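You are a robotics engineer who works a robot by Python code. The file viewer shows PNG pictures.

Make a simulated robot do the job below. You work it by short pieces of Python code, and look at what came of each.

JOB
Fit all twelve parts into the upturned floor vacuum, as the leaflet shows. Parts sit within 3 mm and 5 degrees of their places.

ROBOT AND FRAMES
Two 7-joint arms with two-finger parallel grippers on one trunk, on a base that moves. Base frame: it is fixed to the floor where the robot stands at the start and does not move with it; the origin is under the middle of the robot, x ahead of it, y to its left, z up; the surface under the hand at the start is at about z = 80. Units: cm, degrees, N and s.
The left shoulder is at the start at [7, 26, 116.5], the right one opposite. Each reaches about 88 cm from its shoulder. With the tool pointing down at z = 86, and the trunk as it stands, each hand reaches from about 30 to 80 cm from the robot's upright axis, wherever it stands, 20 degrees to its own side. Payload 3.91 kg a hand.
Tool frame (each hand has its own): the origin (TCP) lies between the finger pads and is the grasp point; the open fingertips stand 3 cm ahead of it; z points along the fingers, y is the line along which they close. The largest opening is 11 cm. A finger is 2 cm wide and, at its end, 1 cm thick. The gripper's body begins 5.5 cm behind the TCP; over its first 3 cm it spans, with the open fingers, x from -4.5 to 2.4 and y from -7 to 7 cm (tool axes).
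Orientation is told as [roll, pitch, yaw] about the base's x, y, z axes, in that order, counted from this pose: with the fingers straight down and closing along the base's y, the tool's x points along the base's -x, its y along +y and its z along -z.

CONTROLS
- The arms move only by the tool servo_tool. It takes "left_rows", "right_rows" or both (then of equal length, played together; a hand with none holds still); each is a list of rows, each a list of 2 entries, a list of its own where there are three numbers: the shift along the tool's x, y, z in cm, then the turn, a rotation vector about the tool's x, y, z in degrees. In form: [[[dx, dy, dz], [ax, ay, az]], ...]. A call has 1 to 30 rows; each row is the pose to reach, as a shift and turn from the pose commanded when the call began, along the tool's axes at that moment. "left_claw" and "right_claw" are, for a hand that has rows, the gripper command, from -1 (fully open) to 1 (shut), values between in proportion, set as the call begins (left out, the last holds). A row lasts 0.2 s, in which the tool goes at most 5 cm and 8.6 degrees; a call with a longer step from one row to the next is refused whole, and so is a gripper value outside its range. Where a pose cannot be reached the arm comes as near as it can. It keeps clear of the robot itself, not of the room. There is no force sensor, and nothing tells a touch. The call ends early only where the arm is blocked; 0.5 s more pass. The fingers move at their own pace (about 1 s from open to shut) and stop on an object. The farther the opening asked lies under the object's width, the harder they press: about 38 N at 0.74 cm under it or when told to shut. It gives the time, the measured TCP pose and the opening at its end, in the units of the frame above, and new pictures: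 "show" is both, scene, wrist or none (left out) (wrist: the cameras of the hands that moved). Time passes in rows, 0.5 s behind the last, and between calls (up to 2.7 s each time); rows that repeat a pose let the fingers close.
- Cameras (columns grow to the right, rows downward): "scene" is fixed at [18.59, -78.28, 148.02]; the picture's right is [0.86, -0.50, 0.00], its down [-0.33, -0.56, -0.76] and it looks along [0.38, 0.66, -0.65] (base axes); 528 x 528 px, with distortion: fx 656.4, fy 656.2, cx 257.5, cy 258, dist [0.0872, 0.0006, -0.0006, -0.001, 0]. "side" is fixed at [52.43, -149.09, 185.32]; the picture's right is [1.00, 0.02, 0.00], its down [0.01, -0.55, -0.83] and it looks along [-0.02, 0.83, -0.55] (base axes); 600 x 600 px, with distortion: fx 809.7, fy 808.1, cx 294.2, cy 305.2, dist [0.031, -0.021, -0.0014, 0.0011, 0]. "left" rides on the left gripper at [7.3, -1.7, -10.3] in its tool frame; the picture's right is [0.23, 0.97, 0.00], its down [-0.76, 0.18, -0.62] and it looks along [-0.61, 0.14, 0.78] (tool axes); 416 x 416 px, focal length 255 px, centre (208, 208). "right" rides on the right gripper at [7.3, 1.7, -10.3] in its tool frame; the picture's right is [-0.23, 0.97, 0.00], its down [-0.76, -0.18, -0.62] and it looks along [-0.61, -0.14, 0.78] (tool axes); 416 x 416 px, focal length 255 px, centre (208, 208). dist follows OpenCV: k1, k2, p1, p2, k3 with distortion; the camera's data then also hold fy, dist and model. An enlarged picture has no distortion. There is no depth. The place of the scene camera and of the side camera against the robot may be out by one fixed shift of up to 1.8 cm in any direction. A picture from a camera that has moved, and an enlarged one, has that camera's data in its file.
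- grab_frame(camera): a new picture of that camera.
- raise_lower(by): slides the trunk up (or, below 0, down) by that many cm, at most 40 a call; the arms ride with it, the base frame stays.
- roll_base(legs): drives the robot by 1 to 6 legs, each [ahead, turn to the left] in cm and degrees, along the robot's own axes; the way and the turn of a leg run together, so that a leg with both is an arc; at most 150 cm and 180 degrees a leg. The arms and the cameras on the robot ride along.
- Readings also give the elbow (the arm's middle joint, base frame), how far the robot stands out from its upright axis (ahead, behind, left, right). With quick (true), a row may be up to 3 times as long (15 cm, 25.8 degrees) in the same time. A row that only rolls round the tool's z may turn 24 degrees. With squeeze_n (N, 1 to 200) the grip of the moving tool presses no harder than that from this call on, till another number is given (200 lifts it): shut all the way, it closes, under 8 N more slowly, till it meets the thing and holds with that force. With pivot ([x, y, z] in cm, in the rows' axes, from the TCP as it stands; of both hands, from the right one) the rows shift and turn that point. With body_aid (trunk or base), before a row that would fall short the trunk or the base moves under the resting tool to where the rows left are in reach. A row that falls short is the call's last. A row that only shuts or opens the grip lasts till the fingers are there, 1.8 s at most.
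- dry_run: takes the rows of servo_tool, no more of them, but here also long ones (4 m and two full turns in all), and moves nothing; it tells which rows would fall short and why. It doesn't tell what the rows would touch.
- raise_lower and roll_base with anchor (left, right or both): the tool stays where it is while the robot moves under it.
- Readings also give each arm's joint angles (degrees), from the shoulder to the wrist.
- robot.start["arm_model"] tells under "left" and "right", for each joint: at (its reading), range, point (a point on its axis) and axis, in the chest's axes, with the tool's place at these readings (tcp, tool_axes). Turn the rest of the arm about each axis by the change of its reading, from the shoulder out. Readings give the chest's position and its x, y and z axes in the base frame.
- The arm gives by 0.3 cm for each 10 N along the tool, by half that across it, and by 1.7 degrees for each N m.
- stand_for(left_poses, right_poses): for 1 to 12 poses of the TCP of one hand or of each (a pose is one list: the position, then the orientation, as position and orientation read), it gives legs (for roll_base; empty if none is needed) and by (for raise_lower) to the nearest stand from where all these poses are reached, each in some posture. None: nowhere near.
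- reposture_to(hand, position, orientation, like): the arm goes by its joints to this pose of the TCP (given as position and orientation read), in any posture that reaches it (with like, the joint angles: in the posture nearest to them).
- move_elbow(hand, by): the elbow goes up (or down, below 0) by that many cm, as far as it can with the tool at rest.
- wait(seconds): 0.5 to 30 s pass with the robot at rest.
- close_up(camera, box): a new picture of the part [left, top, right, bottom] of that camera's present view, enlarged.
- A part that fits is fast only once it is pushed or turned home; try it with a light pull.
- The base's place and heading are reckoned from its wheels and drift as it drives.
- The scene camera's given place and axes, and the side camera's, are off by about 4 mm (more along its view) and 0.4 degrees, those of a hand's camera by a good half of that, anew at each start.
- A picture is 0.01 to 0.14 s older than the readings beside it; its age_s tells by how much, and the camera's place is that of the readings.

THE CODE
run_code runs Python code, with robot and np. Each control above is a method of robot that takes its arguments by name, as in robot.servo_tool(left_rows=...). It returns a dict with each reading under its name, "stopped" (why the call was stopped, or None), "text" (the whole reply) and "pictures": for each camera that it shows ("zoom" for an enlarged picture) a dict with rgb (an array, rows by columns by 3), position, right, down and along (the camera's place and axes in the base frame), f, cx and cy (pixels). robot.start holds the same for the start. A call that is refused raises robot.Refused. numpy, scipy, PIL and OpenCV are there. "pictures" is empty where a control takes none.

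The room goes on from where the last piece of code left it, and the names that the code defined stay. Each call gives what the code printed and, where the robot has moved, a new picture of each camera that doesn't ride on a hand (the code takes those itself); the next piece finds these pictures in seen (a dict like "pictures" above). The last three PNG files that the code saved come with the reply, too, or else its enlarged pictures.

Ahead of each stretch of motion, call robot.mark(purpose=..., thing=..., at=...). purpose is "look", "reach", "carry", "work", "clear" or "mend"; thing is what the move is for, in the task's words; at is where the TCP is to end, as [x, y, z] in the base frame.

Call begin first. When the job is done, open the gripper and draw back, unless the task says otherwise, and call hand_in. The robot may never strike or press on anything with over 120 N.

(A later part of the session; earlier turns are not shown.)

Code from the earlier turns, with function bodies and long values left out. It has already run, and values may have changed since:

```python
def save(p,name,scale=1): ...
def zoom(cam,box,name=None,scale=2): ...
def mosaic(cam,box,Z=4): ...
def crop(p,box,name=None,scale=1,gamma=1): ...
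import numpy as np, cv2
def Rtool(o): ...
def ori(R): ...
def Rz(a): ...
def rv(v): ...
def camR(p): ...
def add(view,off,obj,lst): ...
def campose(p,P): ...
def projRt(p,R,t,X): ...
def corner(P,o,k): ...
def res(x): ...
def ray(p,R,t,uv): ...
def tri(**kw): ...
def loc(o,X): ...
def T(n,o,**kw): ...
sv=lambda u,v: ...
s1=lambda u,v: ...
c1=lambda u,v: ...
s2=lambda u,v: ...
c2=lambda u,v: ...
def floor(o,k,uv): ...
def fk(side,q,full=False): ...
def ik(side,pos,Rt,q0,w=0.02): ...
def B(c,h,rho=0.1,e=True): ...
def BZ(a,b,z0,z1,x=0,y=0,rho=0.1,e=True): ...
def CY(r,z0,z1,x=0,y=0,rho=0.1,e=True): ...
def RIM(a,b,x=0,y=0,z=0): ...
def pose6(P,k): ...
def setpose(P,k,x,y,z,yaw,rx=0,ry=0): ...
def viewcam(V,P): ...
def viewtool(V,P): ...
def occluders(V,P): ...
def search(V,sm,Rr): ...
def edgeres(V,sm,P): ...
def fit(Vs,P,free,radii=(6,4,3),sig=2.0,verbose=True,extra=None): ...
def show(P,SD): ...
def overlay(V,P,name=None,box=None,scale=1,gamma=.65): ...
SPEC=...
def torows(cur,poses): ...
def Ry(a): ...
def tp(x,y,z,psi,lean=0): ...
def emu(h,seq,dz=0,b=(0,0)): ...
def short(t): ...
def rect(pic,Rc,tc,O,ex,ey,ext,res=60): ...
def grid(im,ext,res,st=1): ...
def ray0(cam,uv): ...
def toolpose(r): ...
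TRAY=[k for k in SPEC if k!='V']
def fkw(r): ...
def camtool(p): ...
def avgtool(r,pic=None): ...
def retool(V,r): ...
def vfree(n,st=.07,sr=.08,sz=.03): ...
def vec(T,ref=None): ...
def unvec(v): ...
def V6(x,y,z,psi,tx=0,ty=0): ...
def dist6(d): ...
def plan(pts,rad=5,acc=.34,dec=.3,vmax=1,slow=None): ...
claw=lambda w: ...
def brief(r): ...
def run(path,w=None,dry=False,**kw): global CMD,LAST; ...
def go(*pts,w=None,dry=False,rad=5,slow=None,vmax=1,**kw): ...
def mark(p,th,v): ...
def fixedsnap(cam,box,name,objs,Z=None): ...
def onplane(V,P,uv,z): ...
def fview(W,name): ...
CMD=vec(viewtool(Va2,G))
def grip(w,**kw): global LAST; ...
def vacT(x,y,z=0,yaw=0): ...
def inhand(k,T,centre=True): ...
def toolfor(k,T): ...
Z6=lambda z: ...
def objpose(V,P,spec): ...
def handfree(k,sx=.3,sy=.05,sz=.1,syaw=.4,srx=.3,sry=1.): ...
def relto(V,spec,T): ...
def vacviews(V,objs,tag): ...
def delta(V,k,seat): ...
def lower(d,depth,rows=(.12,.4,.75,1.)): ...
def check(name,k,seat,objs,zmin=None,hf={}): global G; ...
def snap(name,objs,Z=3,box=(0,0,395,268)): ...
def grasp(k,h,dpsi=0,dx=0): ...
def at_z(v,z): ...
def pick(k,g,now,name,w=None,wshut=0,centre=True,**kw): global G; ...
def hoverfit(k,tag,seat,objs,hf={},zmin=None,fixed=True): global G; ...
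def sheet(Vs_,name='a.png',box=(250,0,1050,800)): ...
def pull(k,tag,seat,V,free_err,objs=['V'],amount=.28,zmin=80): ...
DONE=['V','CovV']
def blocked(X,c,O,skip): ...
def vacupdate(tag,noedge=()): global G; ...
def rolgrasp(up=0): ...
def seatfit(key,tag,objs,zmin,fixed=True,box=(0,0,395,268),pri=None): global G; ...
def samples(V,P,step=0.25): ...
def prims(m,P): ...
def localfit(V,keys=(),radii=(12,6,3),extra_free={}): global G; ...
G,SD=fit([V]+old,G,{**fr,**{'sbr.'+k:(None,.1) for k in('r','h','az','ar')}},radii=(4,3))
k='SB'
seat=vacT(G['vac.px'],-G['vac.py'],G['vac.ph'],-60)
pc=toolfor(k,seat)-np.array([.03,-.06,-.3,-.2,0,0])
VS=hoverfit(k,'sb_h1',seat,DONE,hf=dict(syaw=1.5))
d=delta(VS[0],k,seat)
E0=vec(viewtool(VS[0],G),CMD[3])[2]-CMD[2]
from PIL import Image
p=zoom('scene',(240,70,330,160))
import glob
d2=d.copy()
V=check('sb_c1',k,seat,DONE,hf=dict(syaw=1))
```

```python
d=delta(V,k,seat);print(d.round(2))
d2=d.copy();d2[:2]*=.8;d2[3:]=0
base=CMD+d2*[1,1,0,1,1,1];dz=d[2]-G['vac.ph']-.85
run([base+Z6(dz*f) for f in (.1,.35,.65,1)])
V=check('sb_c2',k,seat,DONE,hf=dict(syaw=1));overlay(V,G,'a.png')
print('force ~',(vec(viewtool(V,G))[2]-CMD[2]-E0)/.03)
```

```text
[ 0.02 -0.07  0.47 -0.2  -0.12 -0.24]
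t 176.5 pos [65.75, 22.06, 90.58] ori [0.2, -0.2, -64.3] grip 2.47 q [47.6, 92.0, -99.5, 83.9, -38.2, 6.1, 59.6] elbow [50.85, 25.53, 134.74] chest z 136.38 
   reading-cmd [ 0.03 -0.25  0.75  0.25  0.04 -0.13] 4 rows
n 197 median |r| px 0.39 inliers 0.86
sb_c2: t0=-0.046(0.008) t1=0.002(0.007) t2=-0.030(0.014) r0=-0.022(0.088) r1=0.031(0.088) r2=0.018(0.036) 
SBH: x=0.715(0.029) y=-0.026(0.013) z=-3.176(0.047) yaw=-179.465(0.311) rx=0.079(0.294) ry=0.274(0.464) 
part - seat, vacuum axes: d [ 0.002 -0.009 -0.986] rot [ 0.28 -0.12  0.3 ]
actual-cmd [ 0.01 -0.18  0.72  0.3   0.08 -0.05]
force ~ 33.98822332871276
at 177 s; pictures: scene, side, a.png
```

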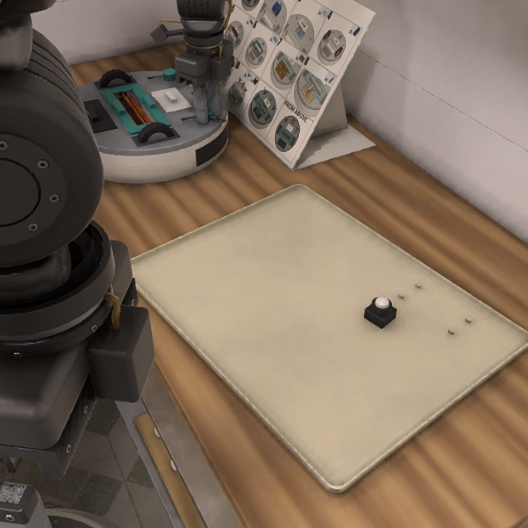

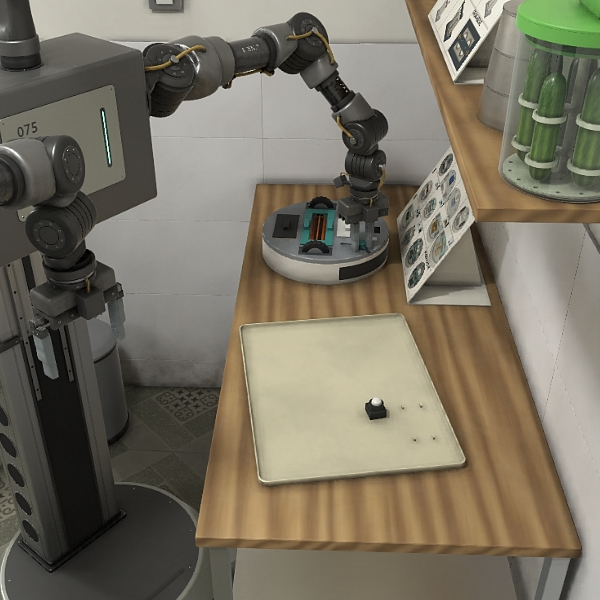

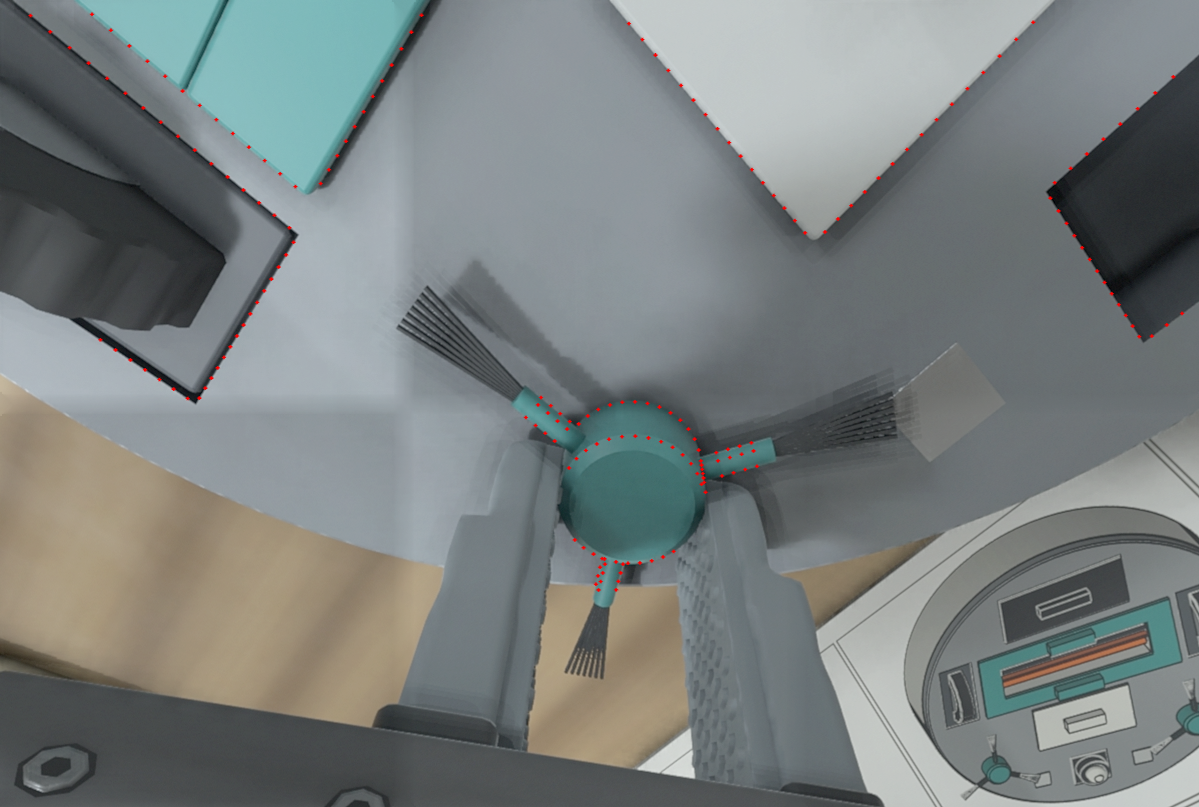

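```python
V=pull(k,'sb_p1',seat,V,E0,DONE,amount=.25,zmin=G['V.z']+.03)
```

```text
pressed with about 34 N
t 177.4 pos [65.72, 22.07, 90.8] ori [-0.1, -0.2, -64.3] grip 2.47 q [47.8, 92.9, -98.9, 85.2, -39.0, 5.9, 59.5] elbow [50.77, 25.68, 135.63] chest z 136.38 
   reading-cmd [-0.06 -0.22 -0.26  0.19 -0.15  0.15] 2 rows
n 200 median |r| px 0.36 inliers 0.88
sb_p1: t0=0.037(0.008) t1=0.033(0.007) t2=-0.009(0.014) r0=-0.020(0.088) r1=0.030(0.088) r2=0.029(0.036) 
SBH: x=0.719(0.028) y=-0.022(0.013) z=-3.170(0.046) yaw=-179.483(0.216) rx=0.102(0.290) ry=0.239(0.461) 
part - seat, vacuum axes: d [-0.069  0.064 -0.759] rot [0.05 0.09 0.23]
actual-cmd [-0.04 -0.09 -0.33  0.25 -0.11  0.22]
rise 0.223
at 177 s; pictures: scene, side, 1235_zoom.png, 1236_zoom.png, 1237_zoom.png
```

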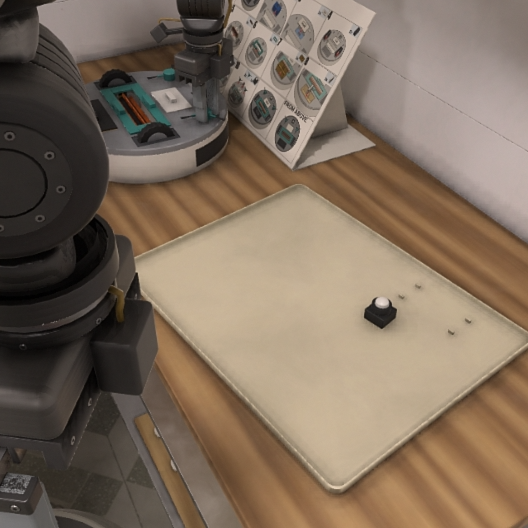

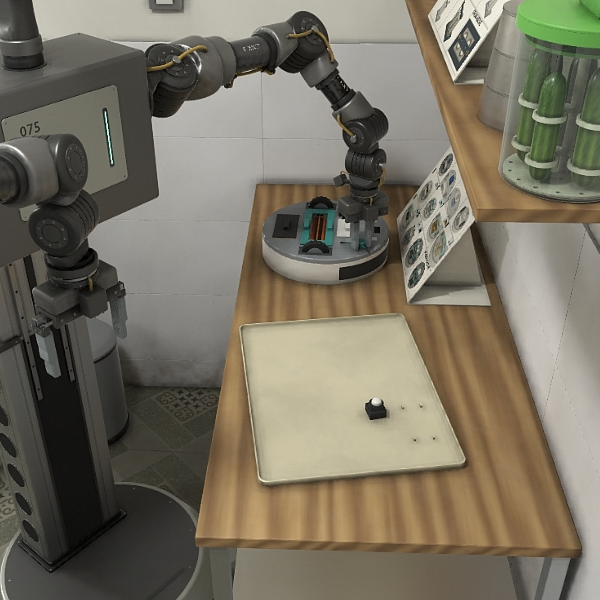

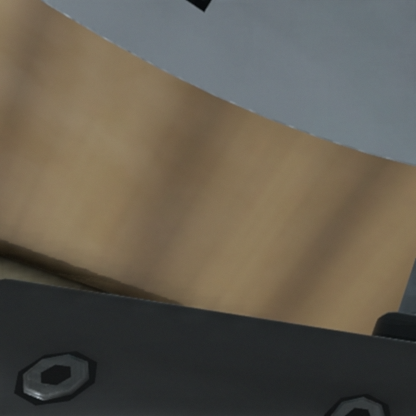

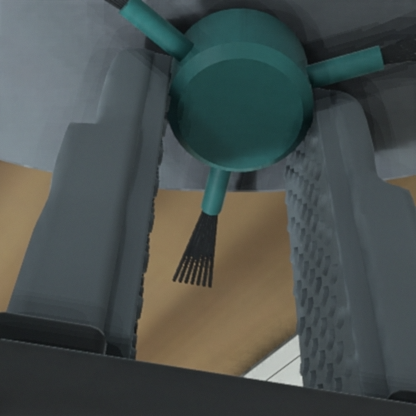

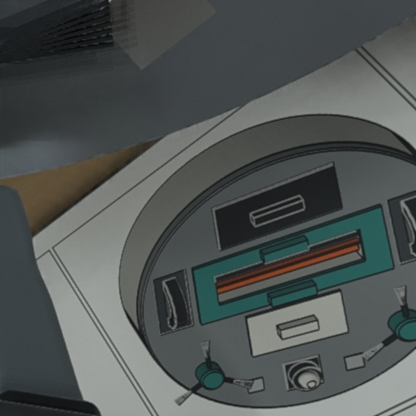

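```python
c0=CMD+[.04,-.05,0,0,0,0]
mark('carry','side brush',c0+Z6(-.3))
run([c0+Z6(-.3),c0+Z6(-.8),c0+Z6(-.33)])
mark('clear','side brush',CMD)
grip(4.3)
setpose(G,'SBV',G['vac.px'],-G['vac.py'],0,-60);SPEC['SBV']=('sbr','SBV','vac')
L=seatfit('SBV','sb_rel',DONE,G['V.z']+.03,pri={'SBV.yaw':(None,5)})
```

```text
t 178.4 pos [66.07, 22.14, 90.55] ori [-0.3, -0.2, -64.4] grip 2.47 q [47.6, 92.3, -98.8, 84.5, -39.1, 6.1, 59.6] elbow [50.69, 25.55, 134.9] chest z 136.44 
   reading-cmd [ 0.21 -0.11 -0.18  0.16 -0.19  0.34] 3 rows
t 178.9 pos [66.11, 22.14, 90.51] ori [-0.1, -0.5, -64.3] grip 4.29 q [47.4, 92.5, -99.1, 84.6, -38.1, 6.1, 59.6] elbow [50.81, 25.63, 135.21] chest z 136.45 
n 1948 median |r| px 0.52 inliers 0.84
sb_rel: t0=-0.088(0.008) t1=-0.077(0.007) t2=-0.029(0.013) r0=-0.010(0.087) r1=0.018(0.087) r2=0.043(0.036) 
SBV: x=10.674(0.017) y=-9.425(0.015) z=0.003(0.021) yaw=-59.777(0.375) rx=0.091(0.738) ry=0.180(0.482)
at 179 s; pictures: scene, side, a.png
```

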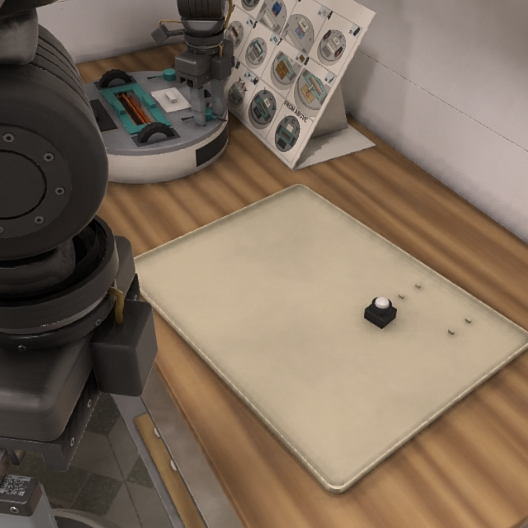

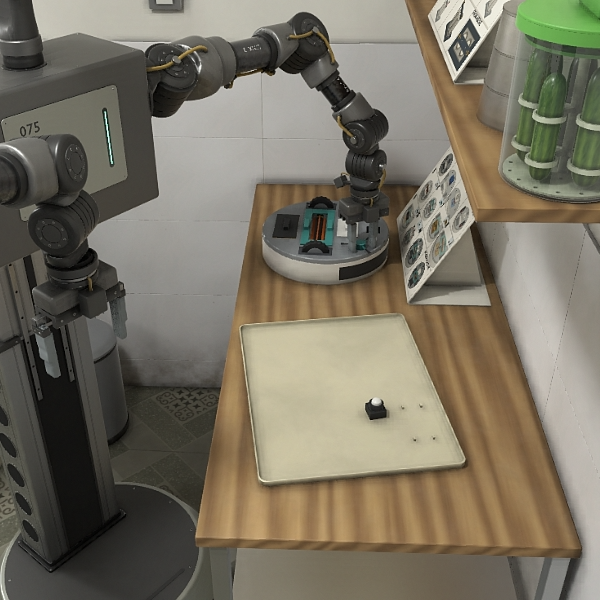

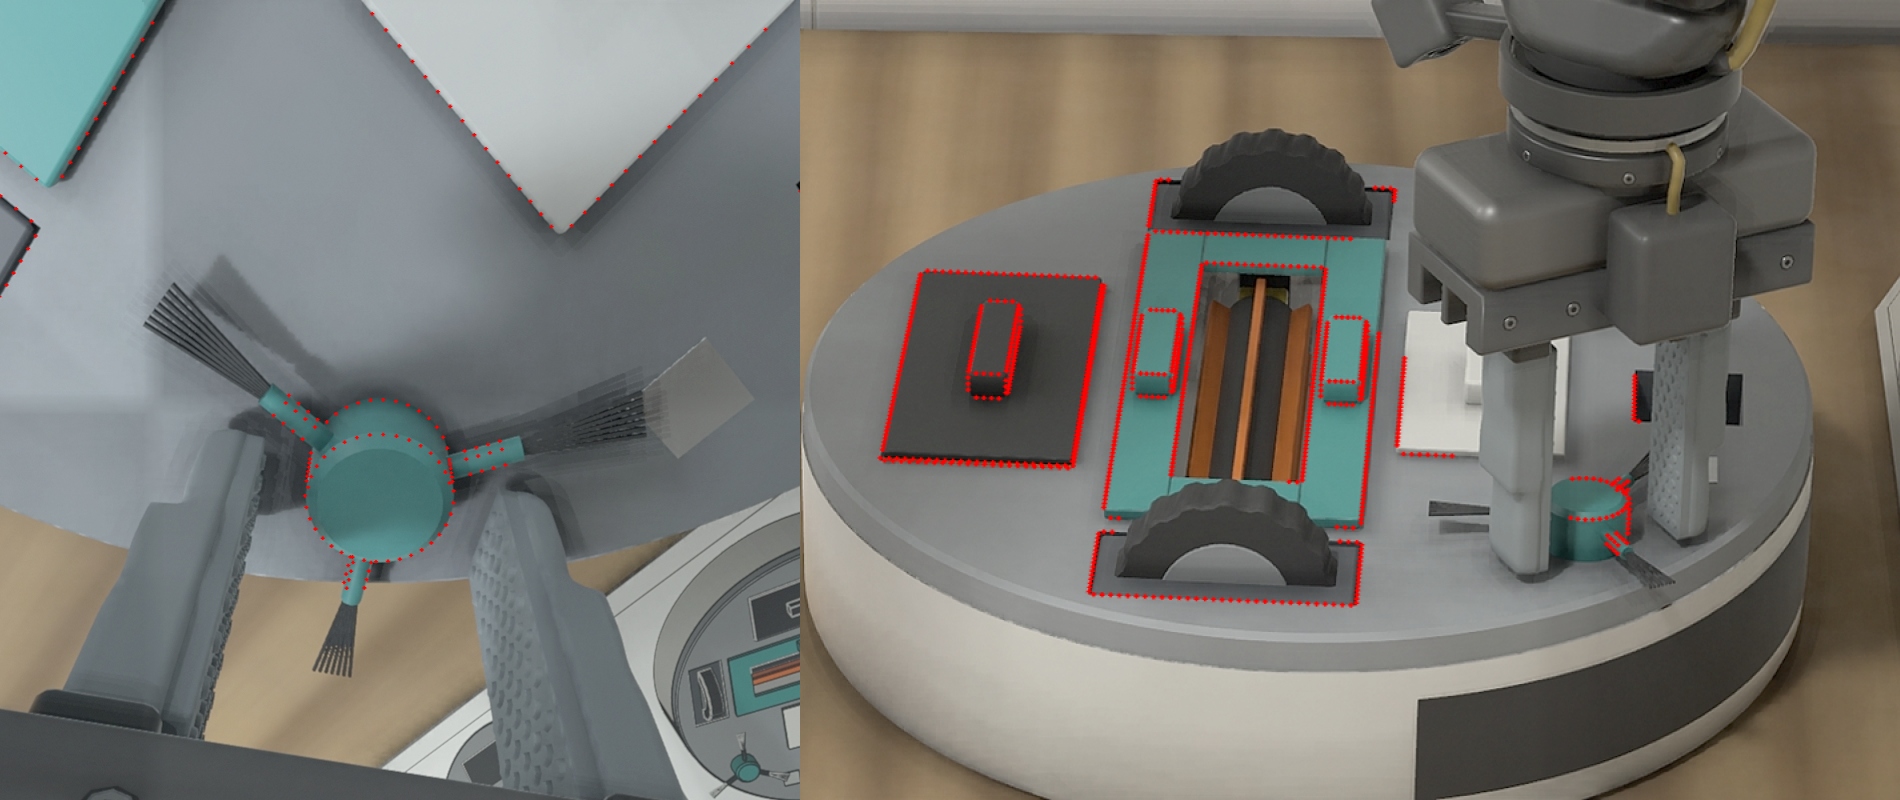

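```python
DONE.append('SBV')
g=grasp('Cas',G['cas.h']+.25);print(g)
hv=g+Z6(2.8)
mark('reach','caster',g)
go(at_z(CMD,94.5),at_z(hv,94)+[0,6,0,0,0,0],hv,rad=(2.2,5))
V=snap('cas_hov',TRAY);now=localfit(V,['Cas']);print('now',now.round(2),'actual-cmd',(now-CMD).round(2))
g=grasp('Cas',G['cas.h']+.25);print(g.round(2));overlay(V,G,'a.png')
```

```text
[ 66.06866413 -30.03876581  85.35080378 -75.20969024   0.
   0.        ]
t 182.5 pos [66.06, -30.11, 88.12] ori [0.1, -0.1, -75.1] grip 4.29 q [69.3, 33.1, -96.2, 73.2, -68.0, -11.6, 92.8] elbow [61.51, -8.93, 123.91] chest z 135.99 
   reading-cmd [-0.01 -0.05 -0.01  0.12 -0.06 -0.13] 16 rows
n 138 median |r| px 0.31 inliers 0.8
cas_hov: t0=-0.016(0.111) t1=0.009(0.111) t2=-0.003(0.039) r0=0.008(0.099) r1=-0.002(0.098) r2=-0.001(0.100) 
Cas: x=66.171(0.112) y=-30.095(0.113) yaw=-74.975(0.452) 
now [ 6.599e+01 -3.014e+01  8.816e+01 -7.504e+01 -5.000e-02 -1.100e-01] actual-cmd [-0.08 -0.1   0.01  0.17 -0.05 -0.11]
[ 66.17 -30.09  85.35 -74.97   0.     0.  ]
at 183 s; pictures: scene, side, a.png
```

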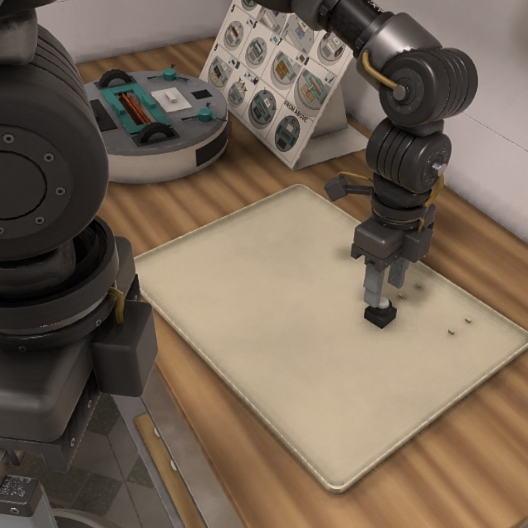

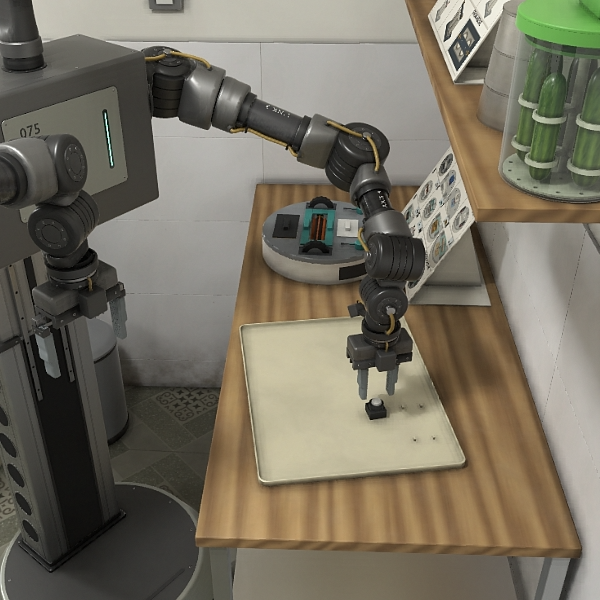

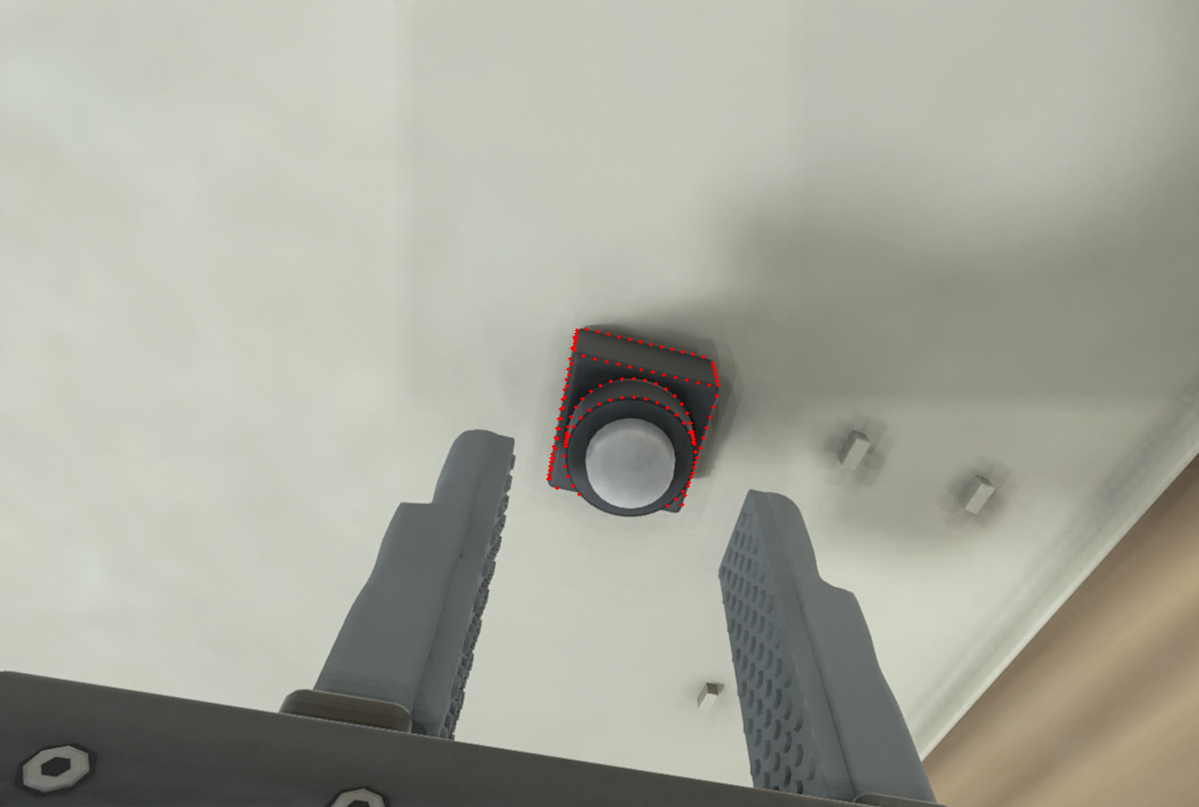

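```python
V,H=pick('Cas',g,now,'cas_grip',centre=False)
print({k:round(float(v),3) for k,v in G.items() if k.startswith('CasH')})
overlay(V,G,'a.png')
p=zoom('scene',(350,260,420,330));Image.fromarray(p['rgb']).resize((900,900),Image.LANCZOS).save('d.png')
```

```text
t 183.5 pos [66.25, -30.3, 85.34] ori [0.1, -0.1, -75.1] grip 4.29 q [66.6, 31.3, -96.9, 68.0, -64.6, -11.4, 89.3] elbow [61.03, -10.0, 122.47] chest z 135.99 
   reading-cmd [-0.01 -0.22 -0.04  0.03 -0.12 -0.21] 3 rows
t 184.3 pos [66.06, -30.2, 85.26] ori [0.0, -0.1, -75.1] grip 2.65 q [66.6, 31.4, -96.9, 68.2, -64.6, -11.5, 89.4] elbow [61.02, -9.53, 122.22] chest z 135.99 
n 67 median |r| px 0.39 inliers 0.88
cas_grip: t0=0.012(0.111) t1=-0.016(0.111) t2=-0.002(0.044) r0=0.000(0.099) r1=-0.000(0.099) r2=-0.000(0.100) 
Cas: x=66.097(0.113) y=-29.996(0.113) yaw=-74.933(0.793) 
actual-cmd [-0.15 -0.1  -0.08  0.07 -0.1  -0.15] actual-wanted [-0.08  0.   -0.08 -0.1  -0.05 -0.04]
in hand [ 0.1  -0.02 -4.75] [-3.0000e-02  6.0000e-02 -1.7986e+02]
{'CasH.x': 0.096, 'CasH.y': -0.023, 'CasH.z': -4.748, 'CasH.yaw': -179.856, 'CasH.rx': -0.028, 'CasH.ry': 0.056}
at 184 s; pictures: scene, side, a.png, d.png
```

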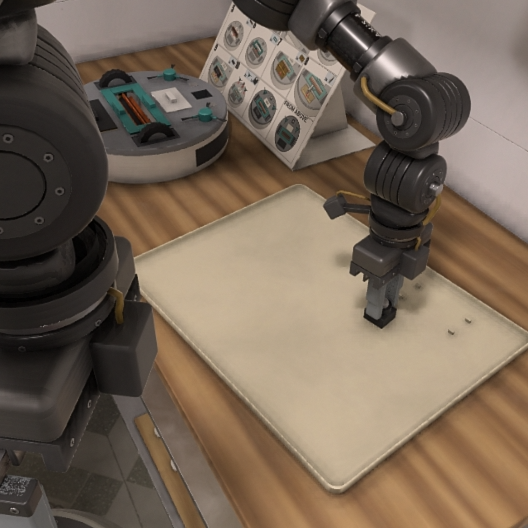

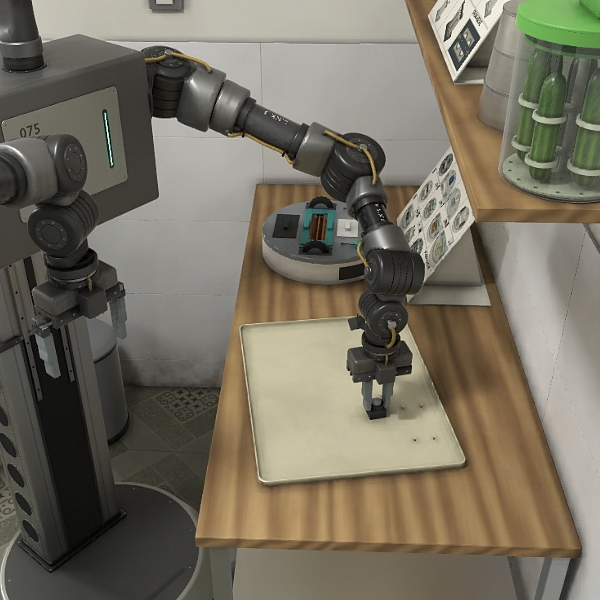

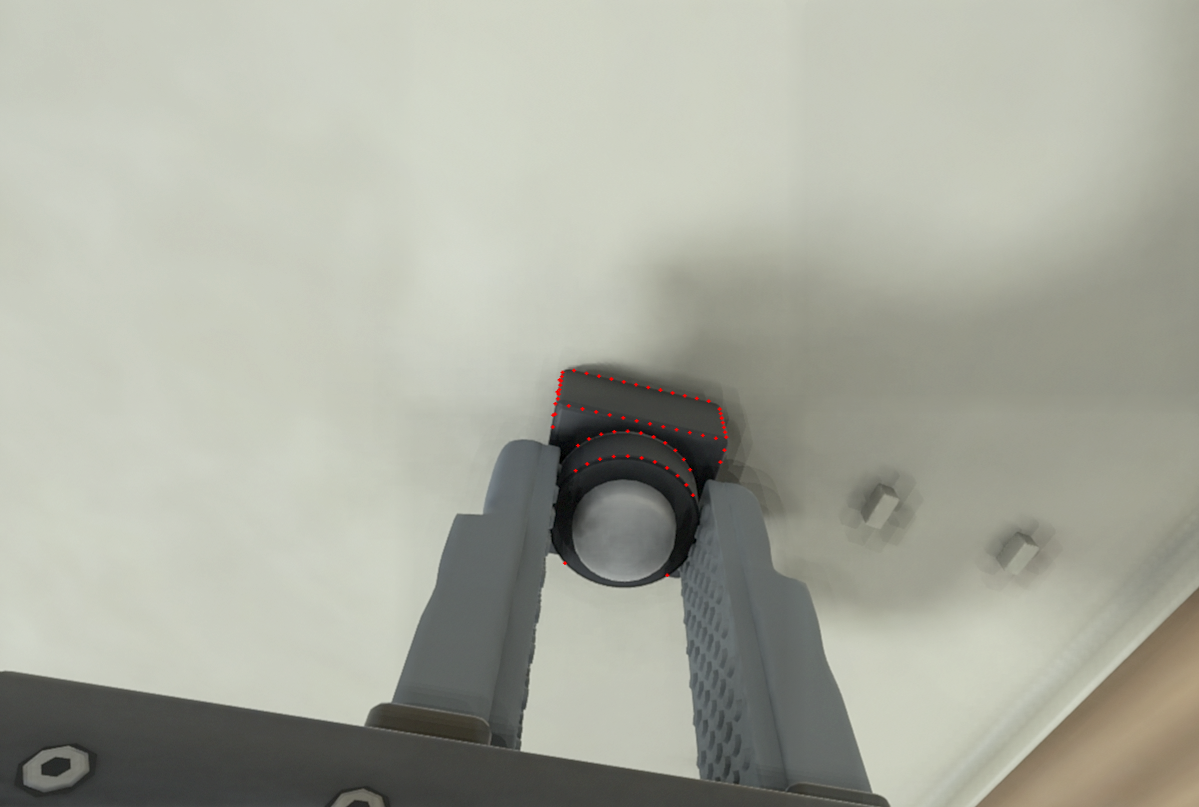

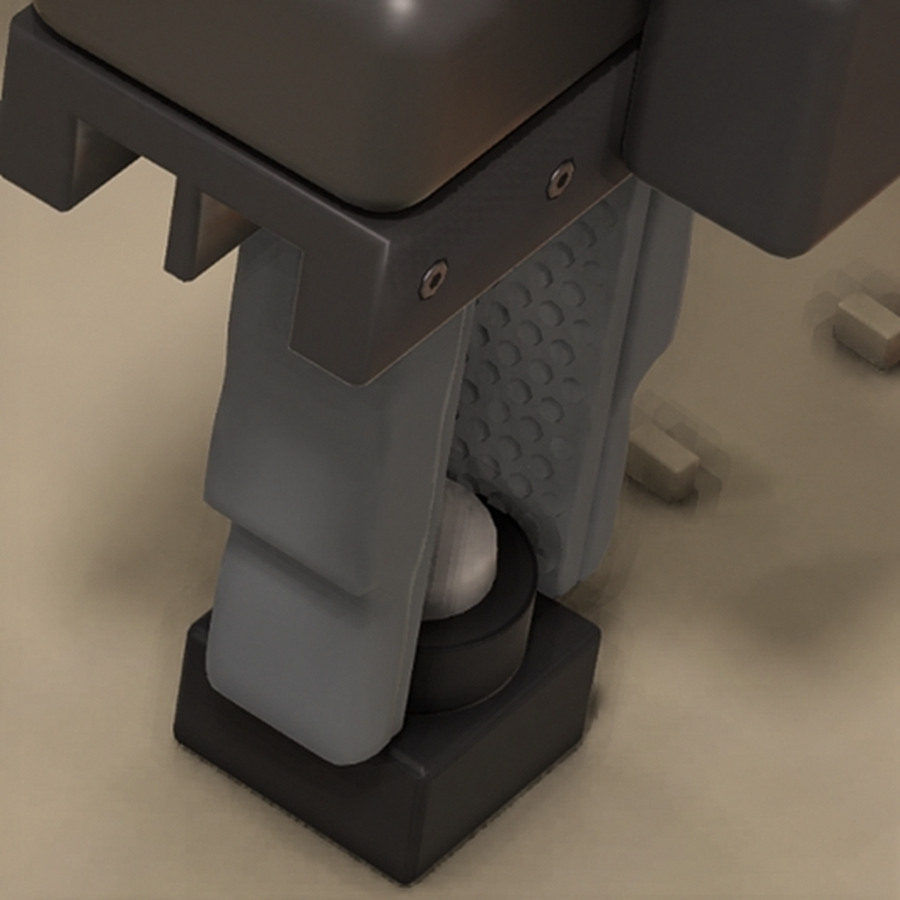

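```python
TRAY.remove('Cas')
k='Cas';seat=vacT(G['vac.cx'],0,0,-90)
pc=toolfor(k,seat)-np.array([.03,-.1,-.3,-.1,0,0]);print(pc.round(2))
mark('carry','caster',pc+Z6(-1.7))
go(at_z(CMD,90.5),at_z(pc,95.6)+[0,-24,0,0,0,0],at_z(pc,95.6),pc+Z6(.4),rad=(3,6,2.2))
VS=hoverfit(k,'cas_h1',seat,DONE,hf=dict(syaw=1.5));sheet(VS)
d=delta(VS[0],k,seat);print('delta',d.round(2));E0=vec(viewtool(VS[0],G),CMD[3])[2]-CMD[2]
```

```text
[ 6.927e+01  3.195e+01  9.238e+01 -9.404e+01 -6.000e-02 -2.000e-02]
t 188.6 pos [69.36, 31.9, 92.57] ori [0.0, 0.0, -93.9] grip 2.65 q [51.1, 91.0, -105.5, 62.4, -39.1, 22.9, 17.4] elbow [50.96, 25.1, 133.98] chest z 136.18 
   reading-cmd [ 0.06 -0.13 -0.23  0.14 -0.    0.04] 19 rows
vacuum moved by [-0.01  0.   -0.01]
part - seat, vacuum axes: d [-0.048  0.043  0.438] rot [ 0.12 -0.    0.96]
n 2685 median |r| px 0.57 inliers 0.84
cas_h1: t0=0.013(0.011) t1=0.006(0.013) t2=-0.058(0.024) r0=0.045(0.084) r1=-0.063(0.084) r2=0.042(0.055) 
CasH: x=0.105(0.023) y=-0.005(0.012) z=-4.729(0.027) yaw=-179.279(0.464) rx=-0.091(0.274) ry=-0.049(0.556) 
part - seat, vacuum axes: d [-0.057  0.026  0.413] rot [-0.05  0.05  0.86]
actual-cmd [-0.01 -0.08 -0.31  0.18  0.05 -0.02]
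delta [ 0.05 -0.03 -0.41 -0.86  0.05 -0.05]
at 189 s; pictures: scene, side, a.png
```

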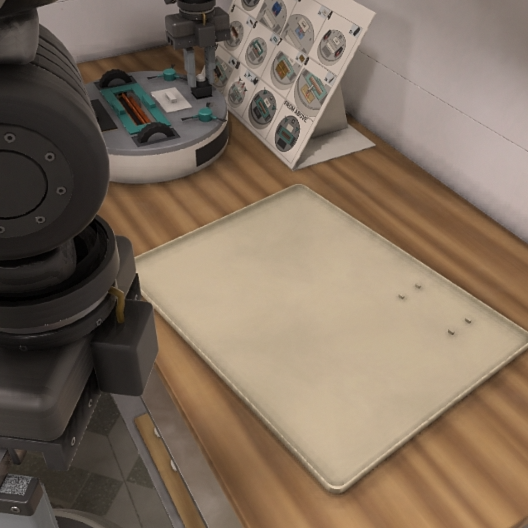

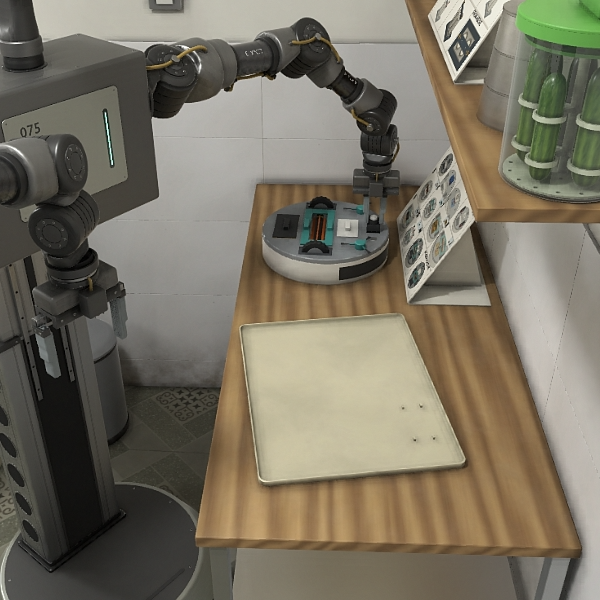

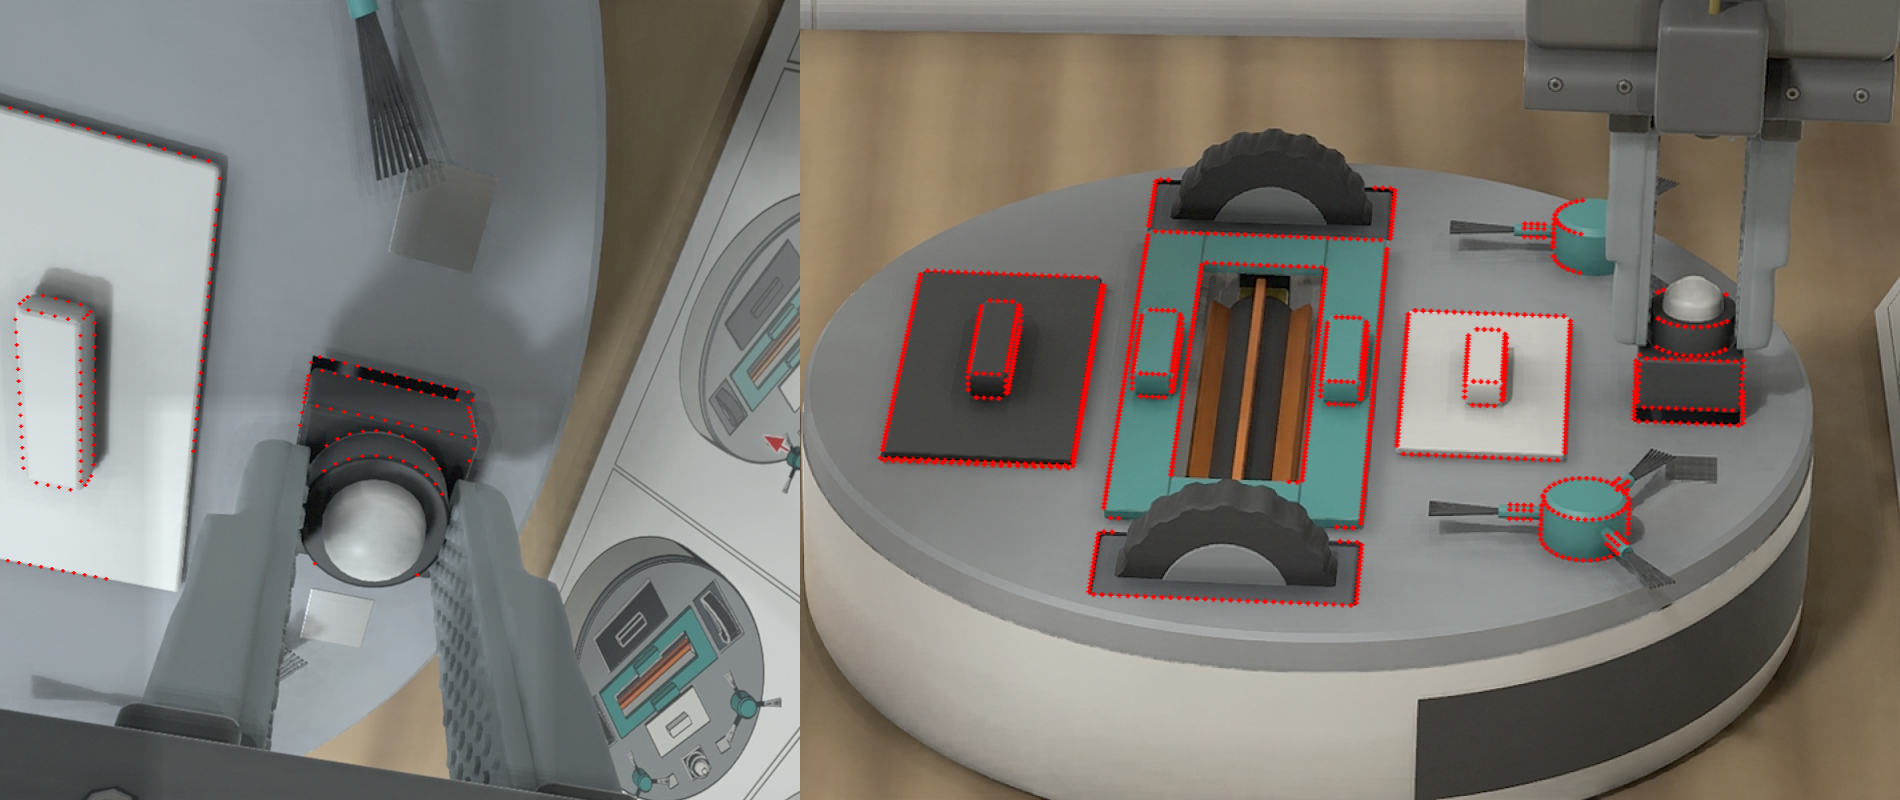

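```python
d2=d.copy();d2[:2]+=[-.01,.0];d2[3]*=.85;d2[4:]=0
mark('work','caster',CMD+Z6(-2.1))
lower(d2,.9)
V=check('cas_c1',k,seat,DONE,hf=dict(syaw=1));overlay(V,G,'a.png')
```

```text
t 190.0 pos [69.29, 31.8, 91.26] ori [0.0, 0.0, -94.7] grip 2.65 q [49.4, 89.5, -106.8, 61.2, -36.0, 23.6, 18.3] elbow [51.64, 24.67, 133.24] chest z 136.18 
   reading-cmd [-0.03 -0.13 -0.21  0.07  0.06  0.02] 5 rows
n 317 median |r| px 0.38 inliers 0.86
cas_c1: t0=-0.027(0.012) t1=0.034(0.013) t2=0.036(0.025) r0=0.030(0.085) r1=-0.036(0.085) r2=-0.008(0.058) 
CasH: x=0.105(0.031) y=-0.017(0.018) z=-4.720(0.049) yaw=-179.287(0.735) rx=-0.128(0.287) ry=-0.091(0.474) 
part - seat, vacuum axes: d [-0.043 -0.016 -0.756] rot [-0.03  0.06  0.01]
actual-cmd [-0.05 -0.1  -0.17  0.08  0.12 -0.05]
at 190 s; pictures: scene, side, a.png
```

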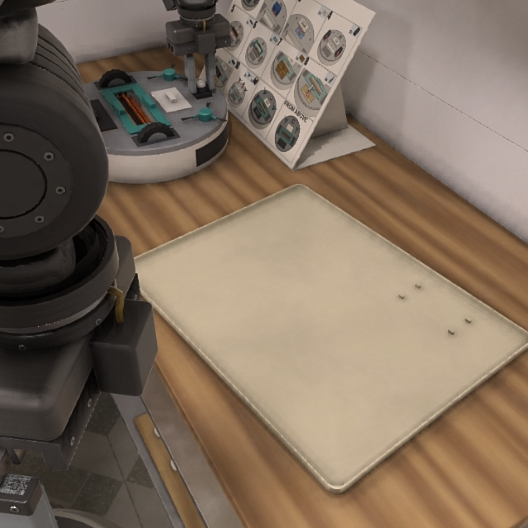

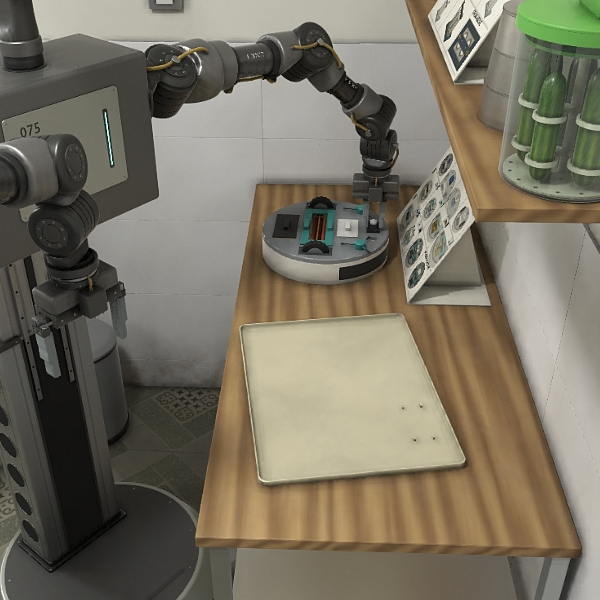

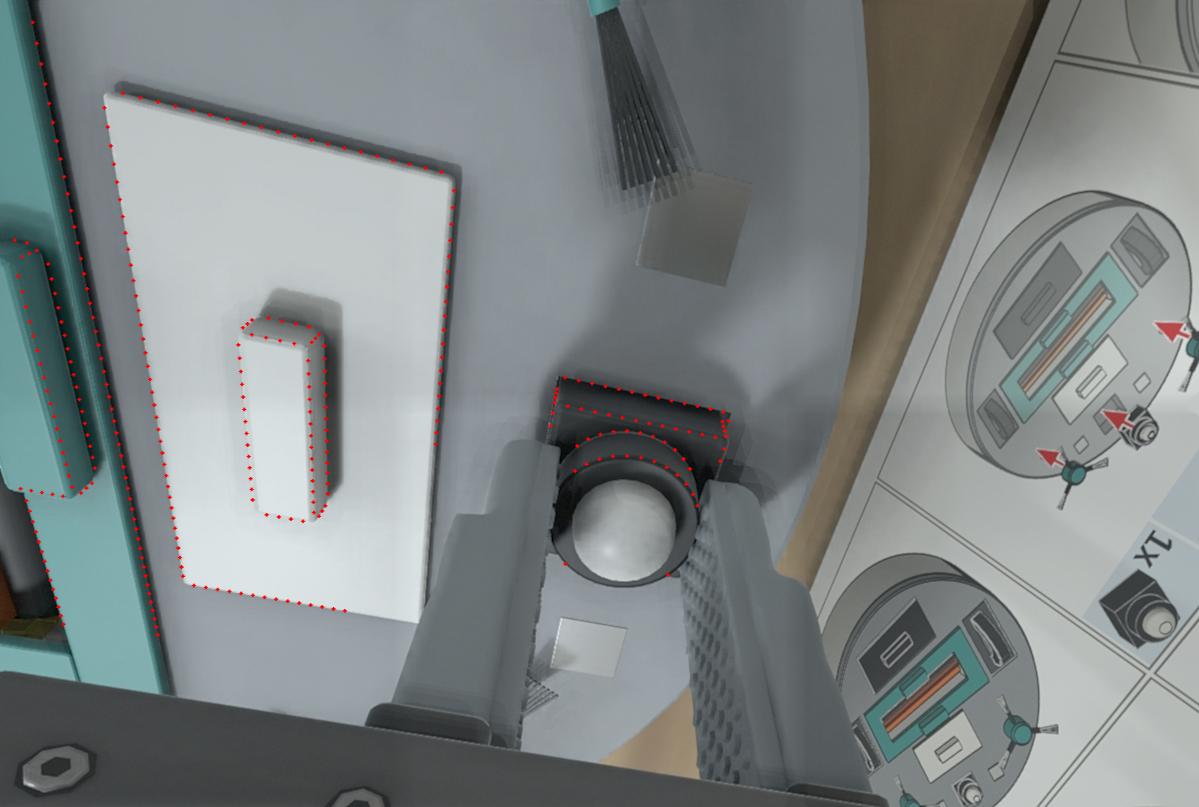

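```python
d=delta(V,k,seat);print(d.round(2))
d2=d.copy();d2[3:]=0
base=CMD+d2*[1,1,0,1,1,1];dz=d[2]-1.72-.65
run([base+Z6(dz*f) for f in (.15,.45,.72,1)])
V=check('cas_c2',k,seat,DONE,hf=dict(syaw=1,sz=.15));overlay(V,G,'a.png')
print('force ~',(vec(viewtool(V,G))[2]-CMD[2]-E0)/.03)
p=zoom('scene',(175,60,245,130));Image.fromarray(p['rgb']).resize((900,900),Image.LANCZOS).save('d.png')
```

```text
[ 0.04  0.01  0.76 -0.01  0.02 -0.06]
t 191.0 pos [69.44, 31.76, 90.34] ori [0.0, 0.0, -94.7] grip 2.65 q [47.5, 87.4, -107.8, 58.6, -33.3, 25.4, 19.5] elbow [51.93, 24.25, 132.56] chest z 136.15 
   reading-cmd [ 0.06 -0.2   0.45  0.02  0.04  0.03] 4 rows
n 269 median |r| px 0.27 inliers 0.94
cas_c2: t0=-0.086(0.010) t1=0.069(0.011) t2=0.033(0.020) r0=0.003(0.083) r1=-0.015(0.083) r2=0.006(0.059) 
CasH: x=0.114(0.046) y=-0.020(0.023) z=-4.697(0.084) yaw=-179.286(1.000) rx=-0.134(0.290) ry=-0.142(0.478) 
part - seat, vacuum axes: d [-0.024  0.015 -1.714] rot [-0.09  0.13 -0.05]
actual-cmd [-0.07 -0.09  0.46  0.01  0.11  0.02]
force ~ 25.607394708214315
at 191 s; pictures: scene, side, a.png, d.png
```

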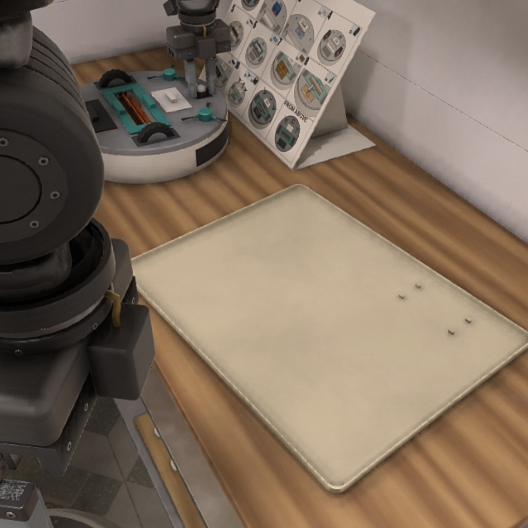

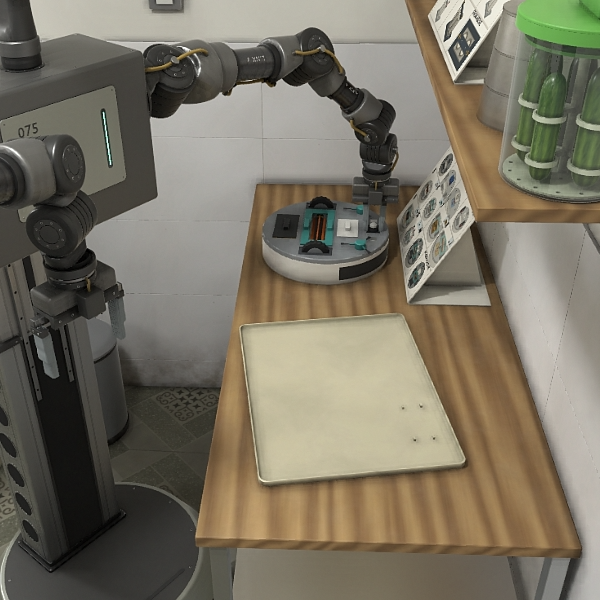

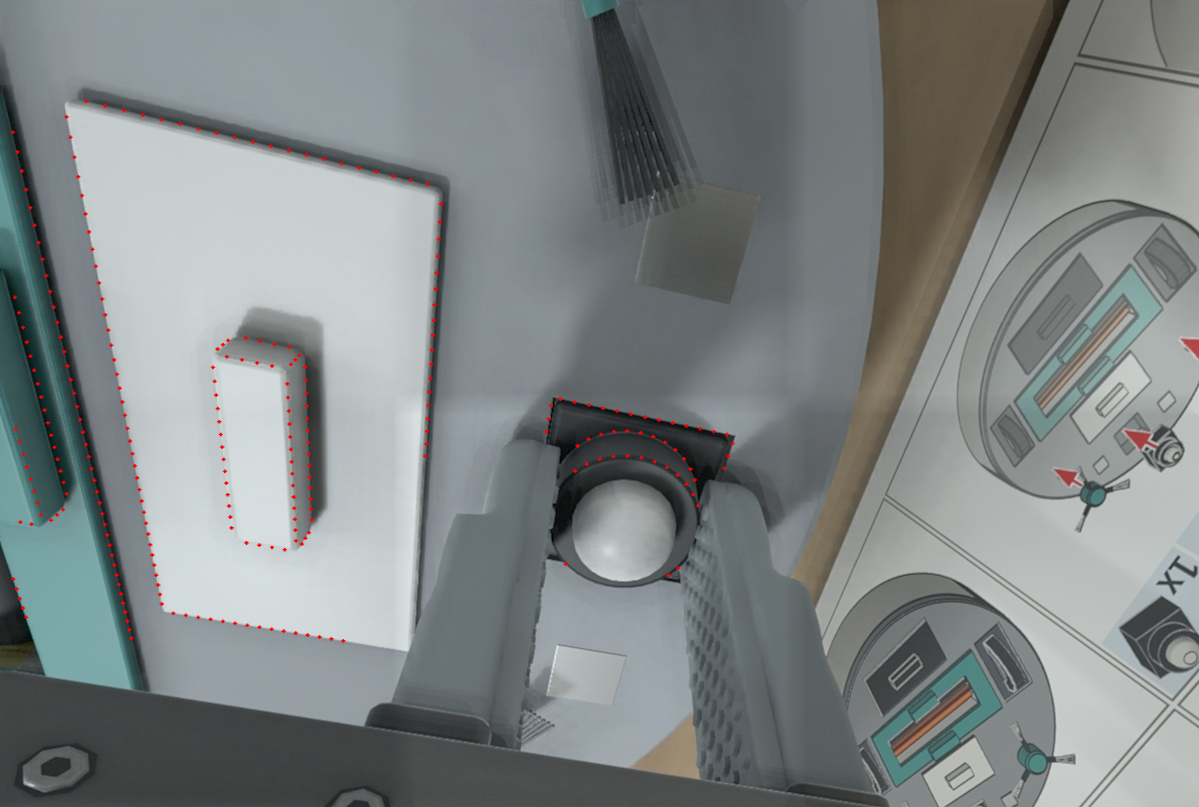

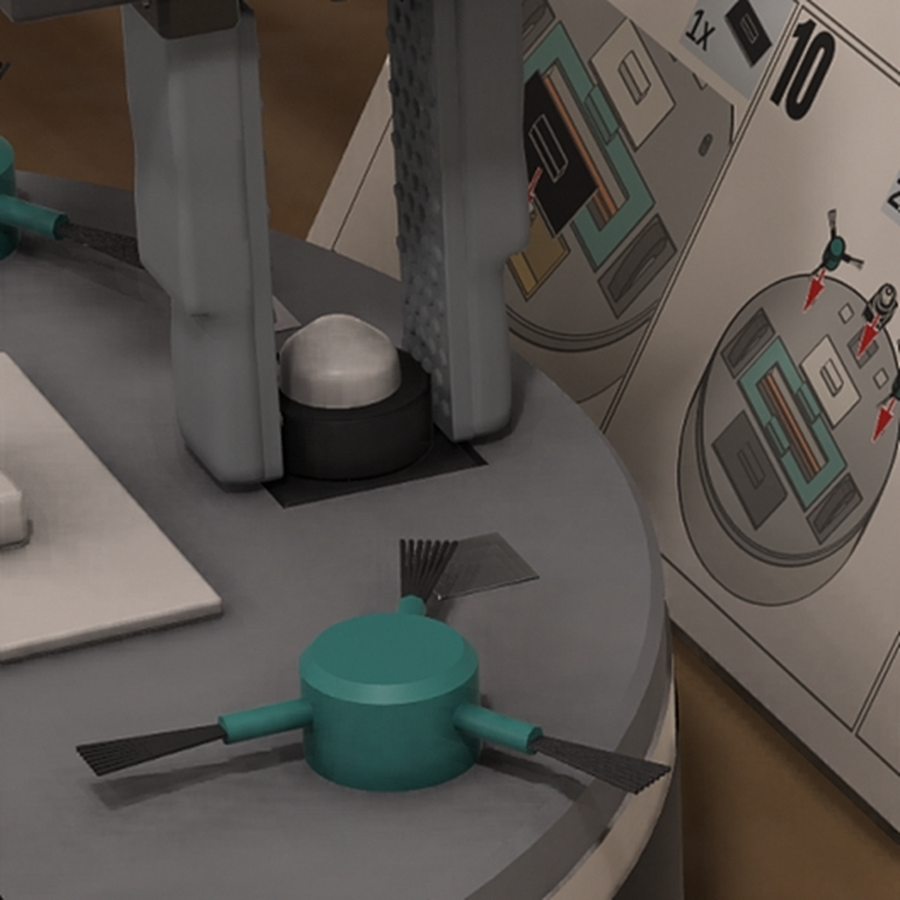

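```python
V=pull(k,'cas_p1',seat,V,E0,DONE,amount=.25,zmin=G['V.z']+.03);overlay(V,G,'a.png')
```

```text
pressed with about 26 N
t 191.7 pos [69.46, 31.77, 90.36] ori [-0.1, -0.1, -94.7] grip 2.65 q [48.0, 88.3, -107.2, 60.1, -34.3, 24.4, 19.1] elbow [51.81, 24.37, 132.84] chest z 136.05 
   reading-cmd [ 0.08 -0.16 -0.55  0.   -0.05  0.16] 2 rows
n 273 median |r| px 0.23 inliers 0.91
cas_p1: t0=-0.100(0.010) t1=0.049(0.011) t2=0.054(0.020) r0=0.036(0.083) r1=0.004(0.083) r2=0.063(0.059) 
CasH: x=0.116(0.034) y=-0.020(0.022) z=-4.693(0.052) yaw=-179.293(0.297) rx=-0.130(0.289) ry=-0.183(0.477) 
part - seat, vacuum axes: d [-0.011  0.025 -1.693] rot [-0.22  0.24 -0.08]
actual-cmd [-0.05 -0.07 -0.54 -0.01  0.03  0.13]
rise 0.018
at 192 s; pictures: scene, side, a.png
```

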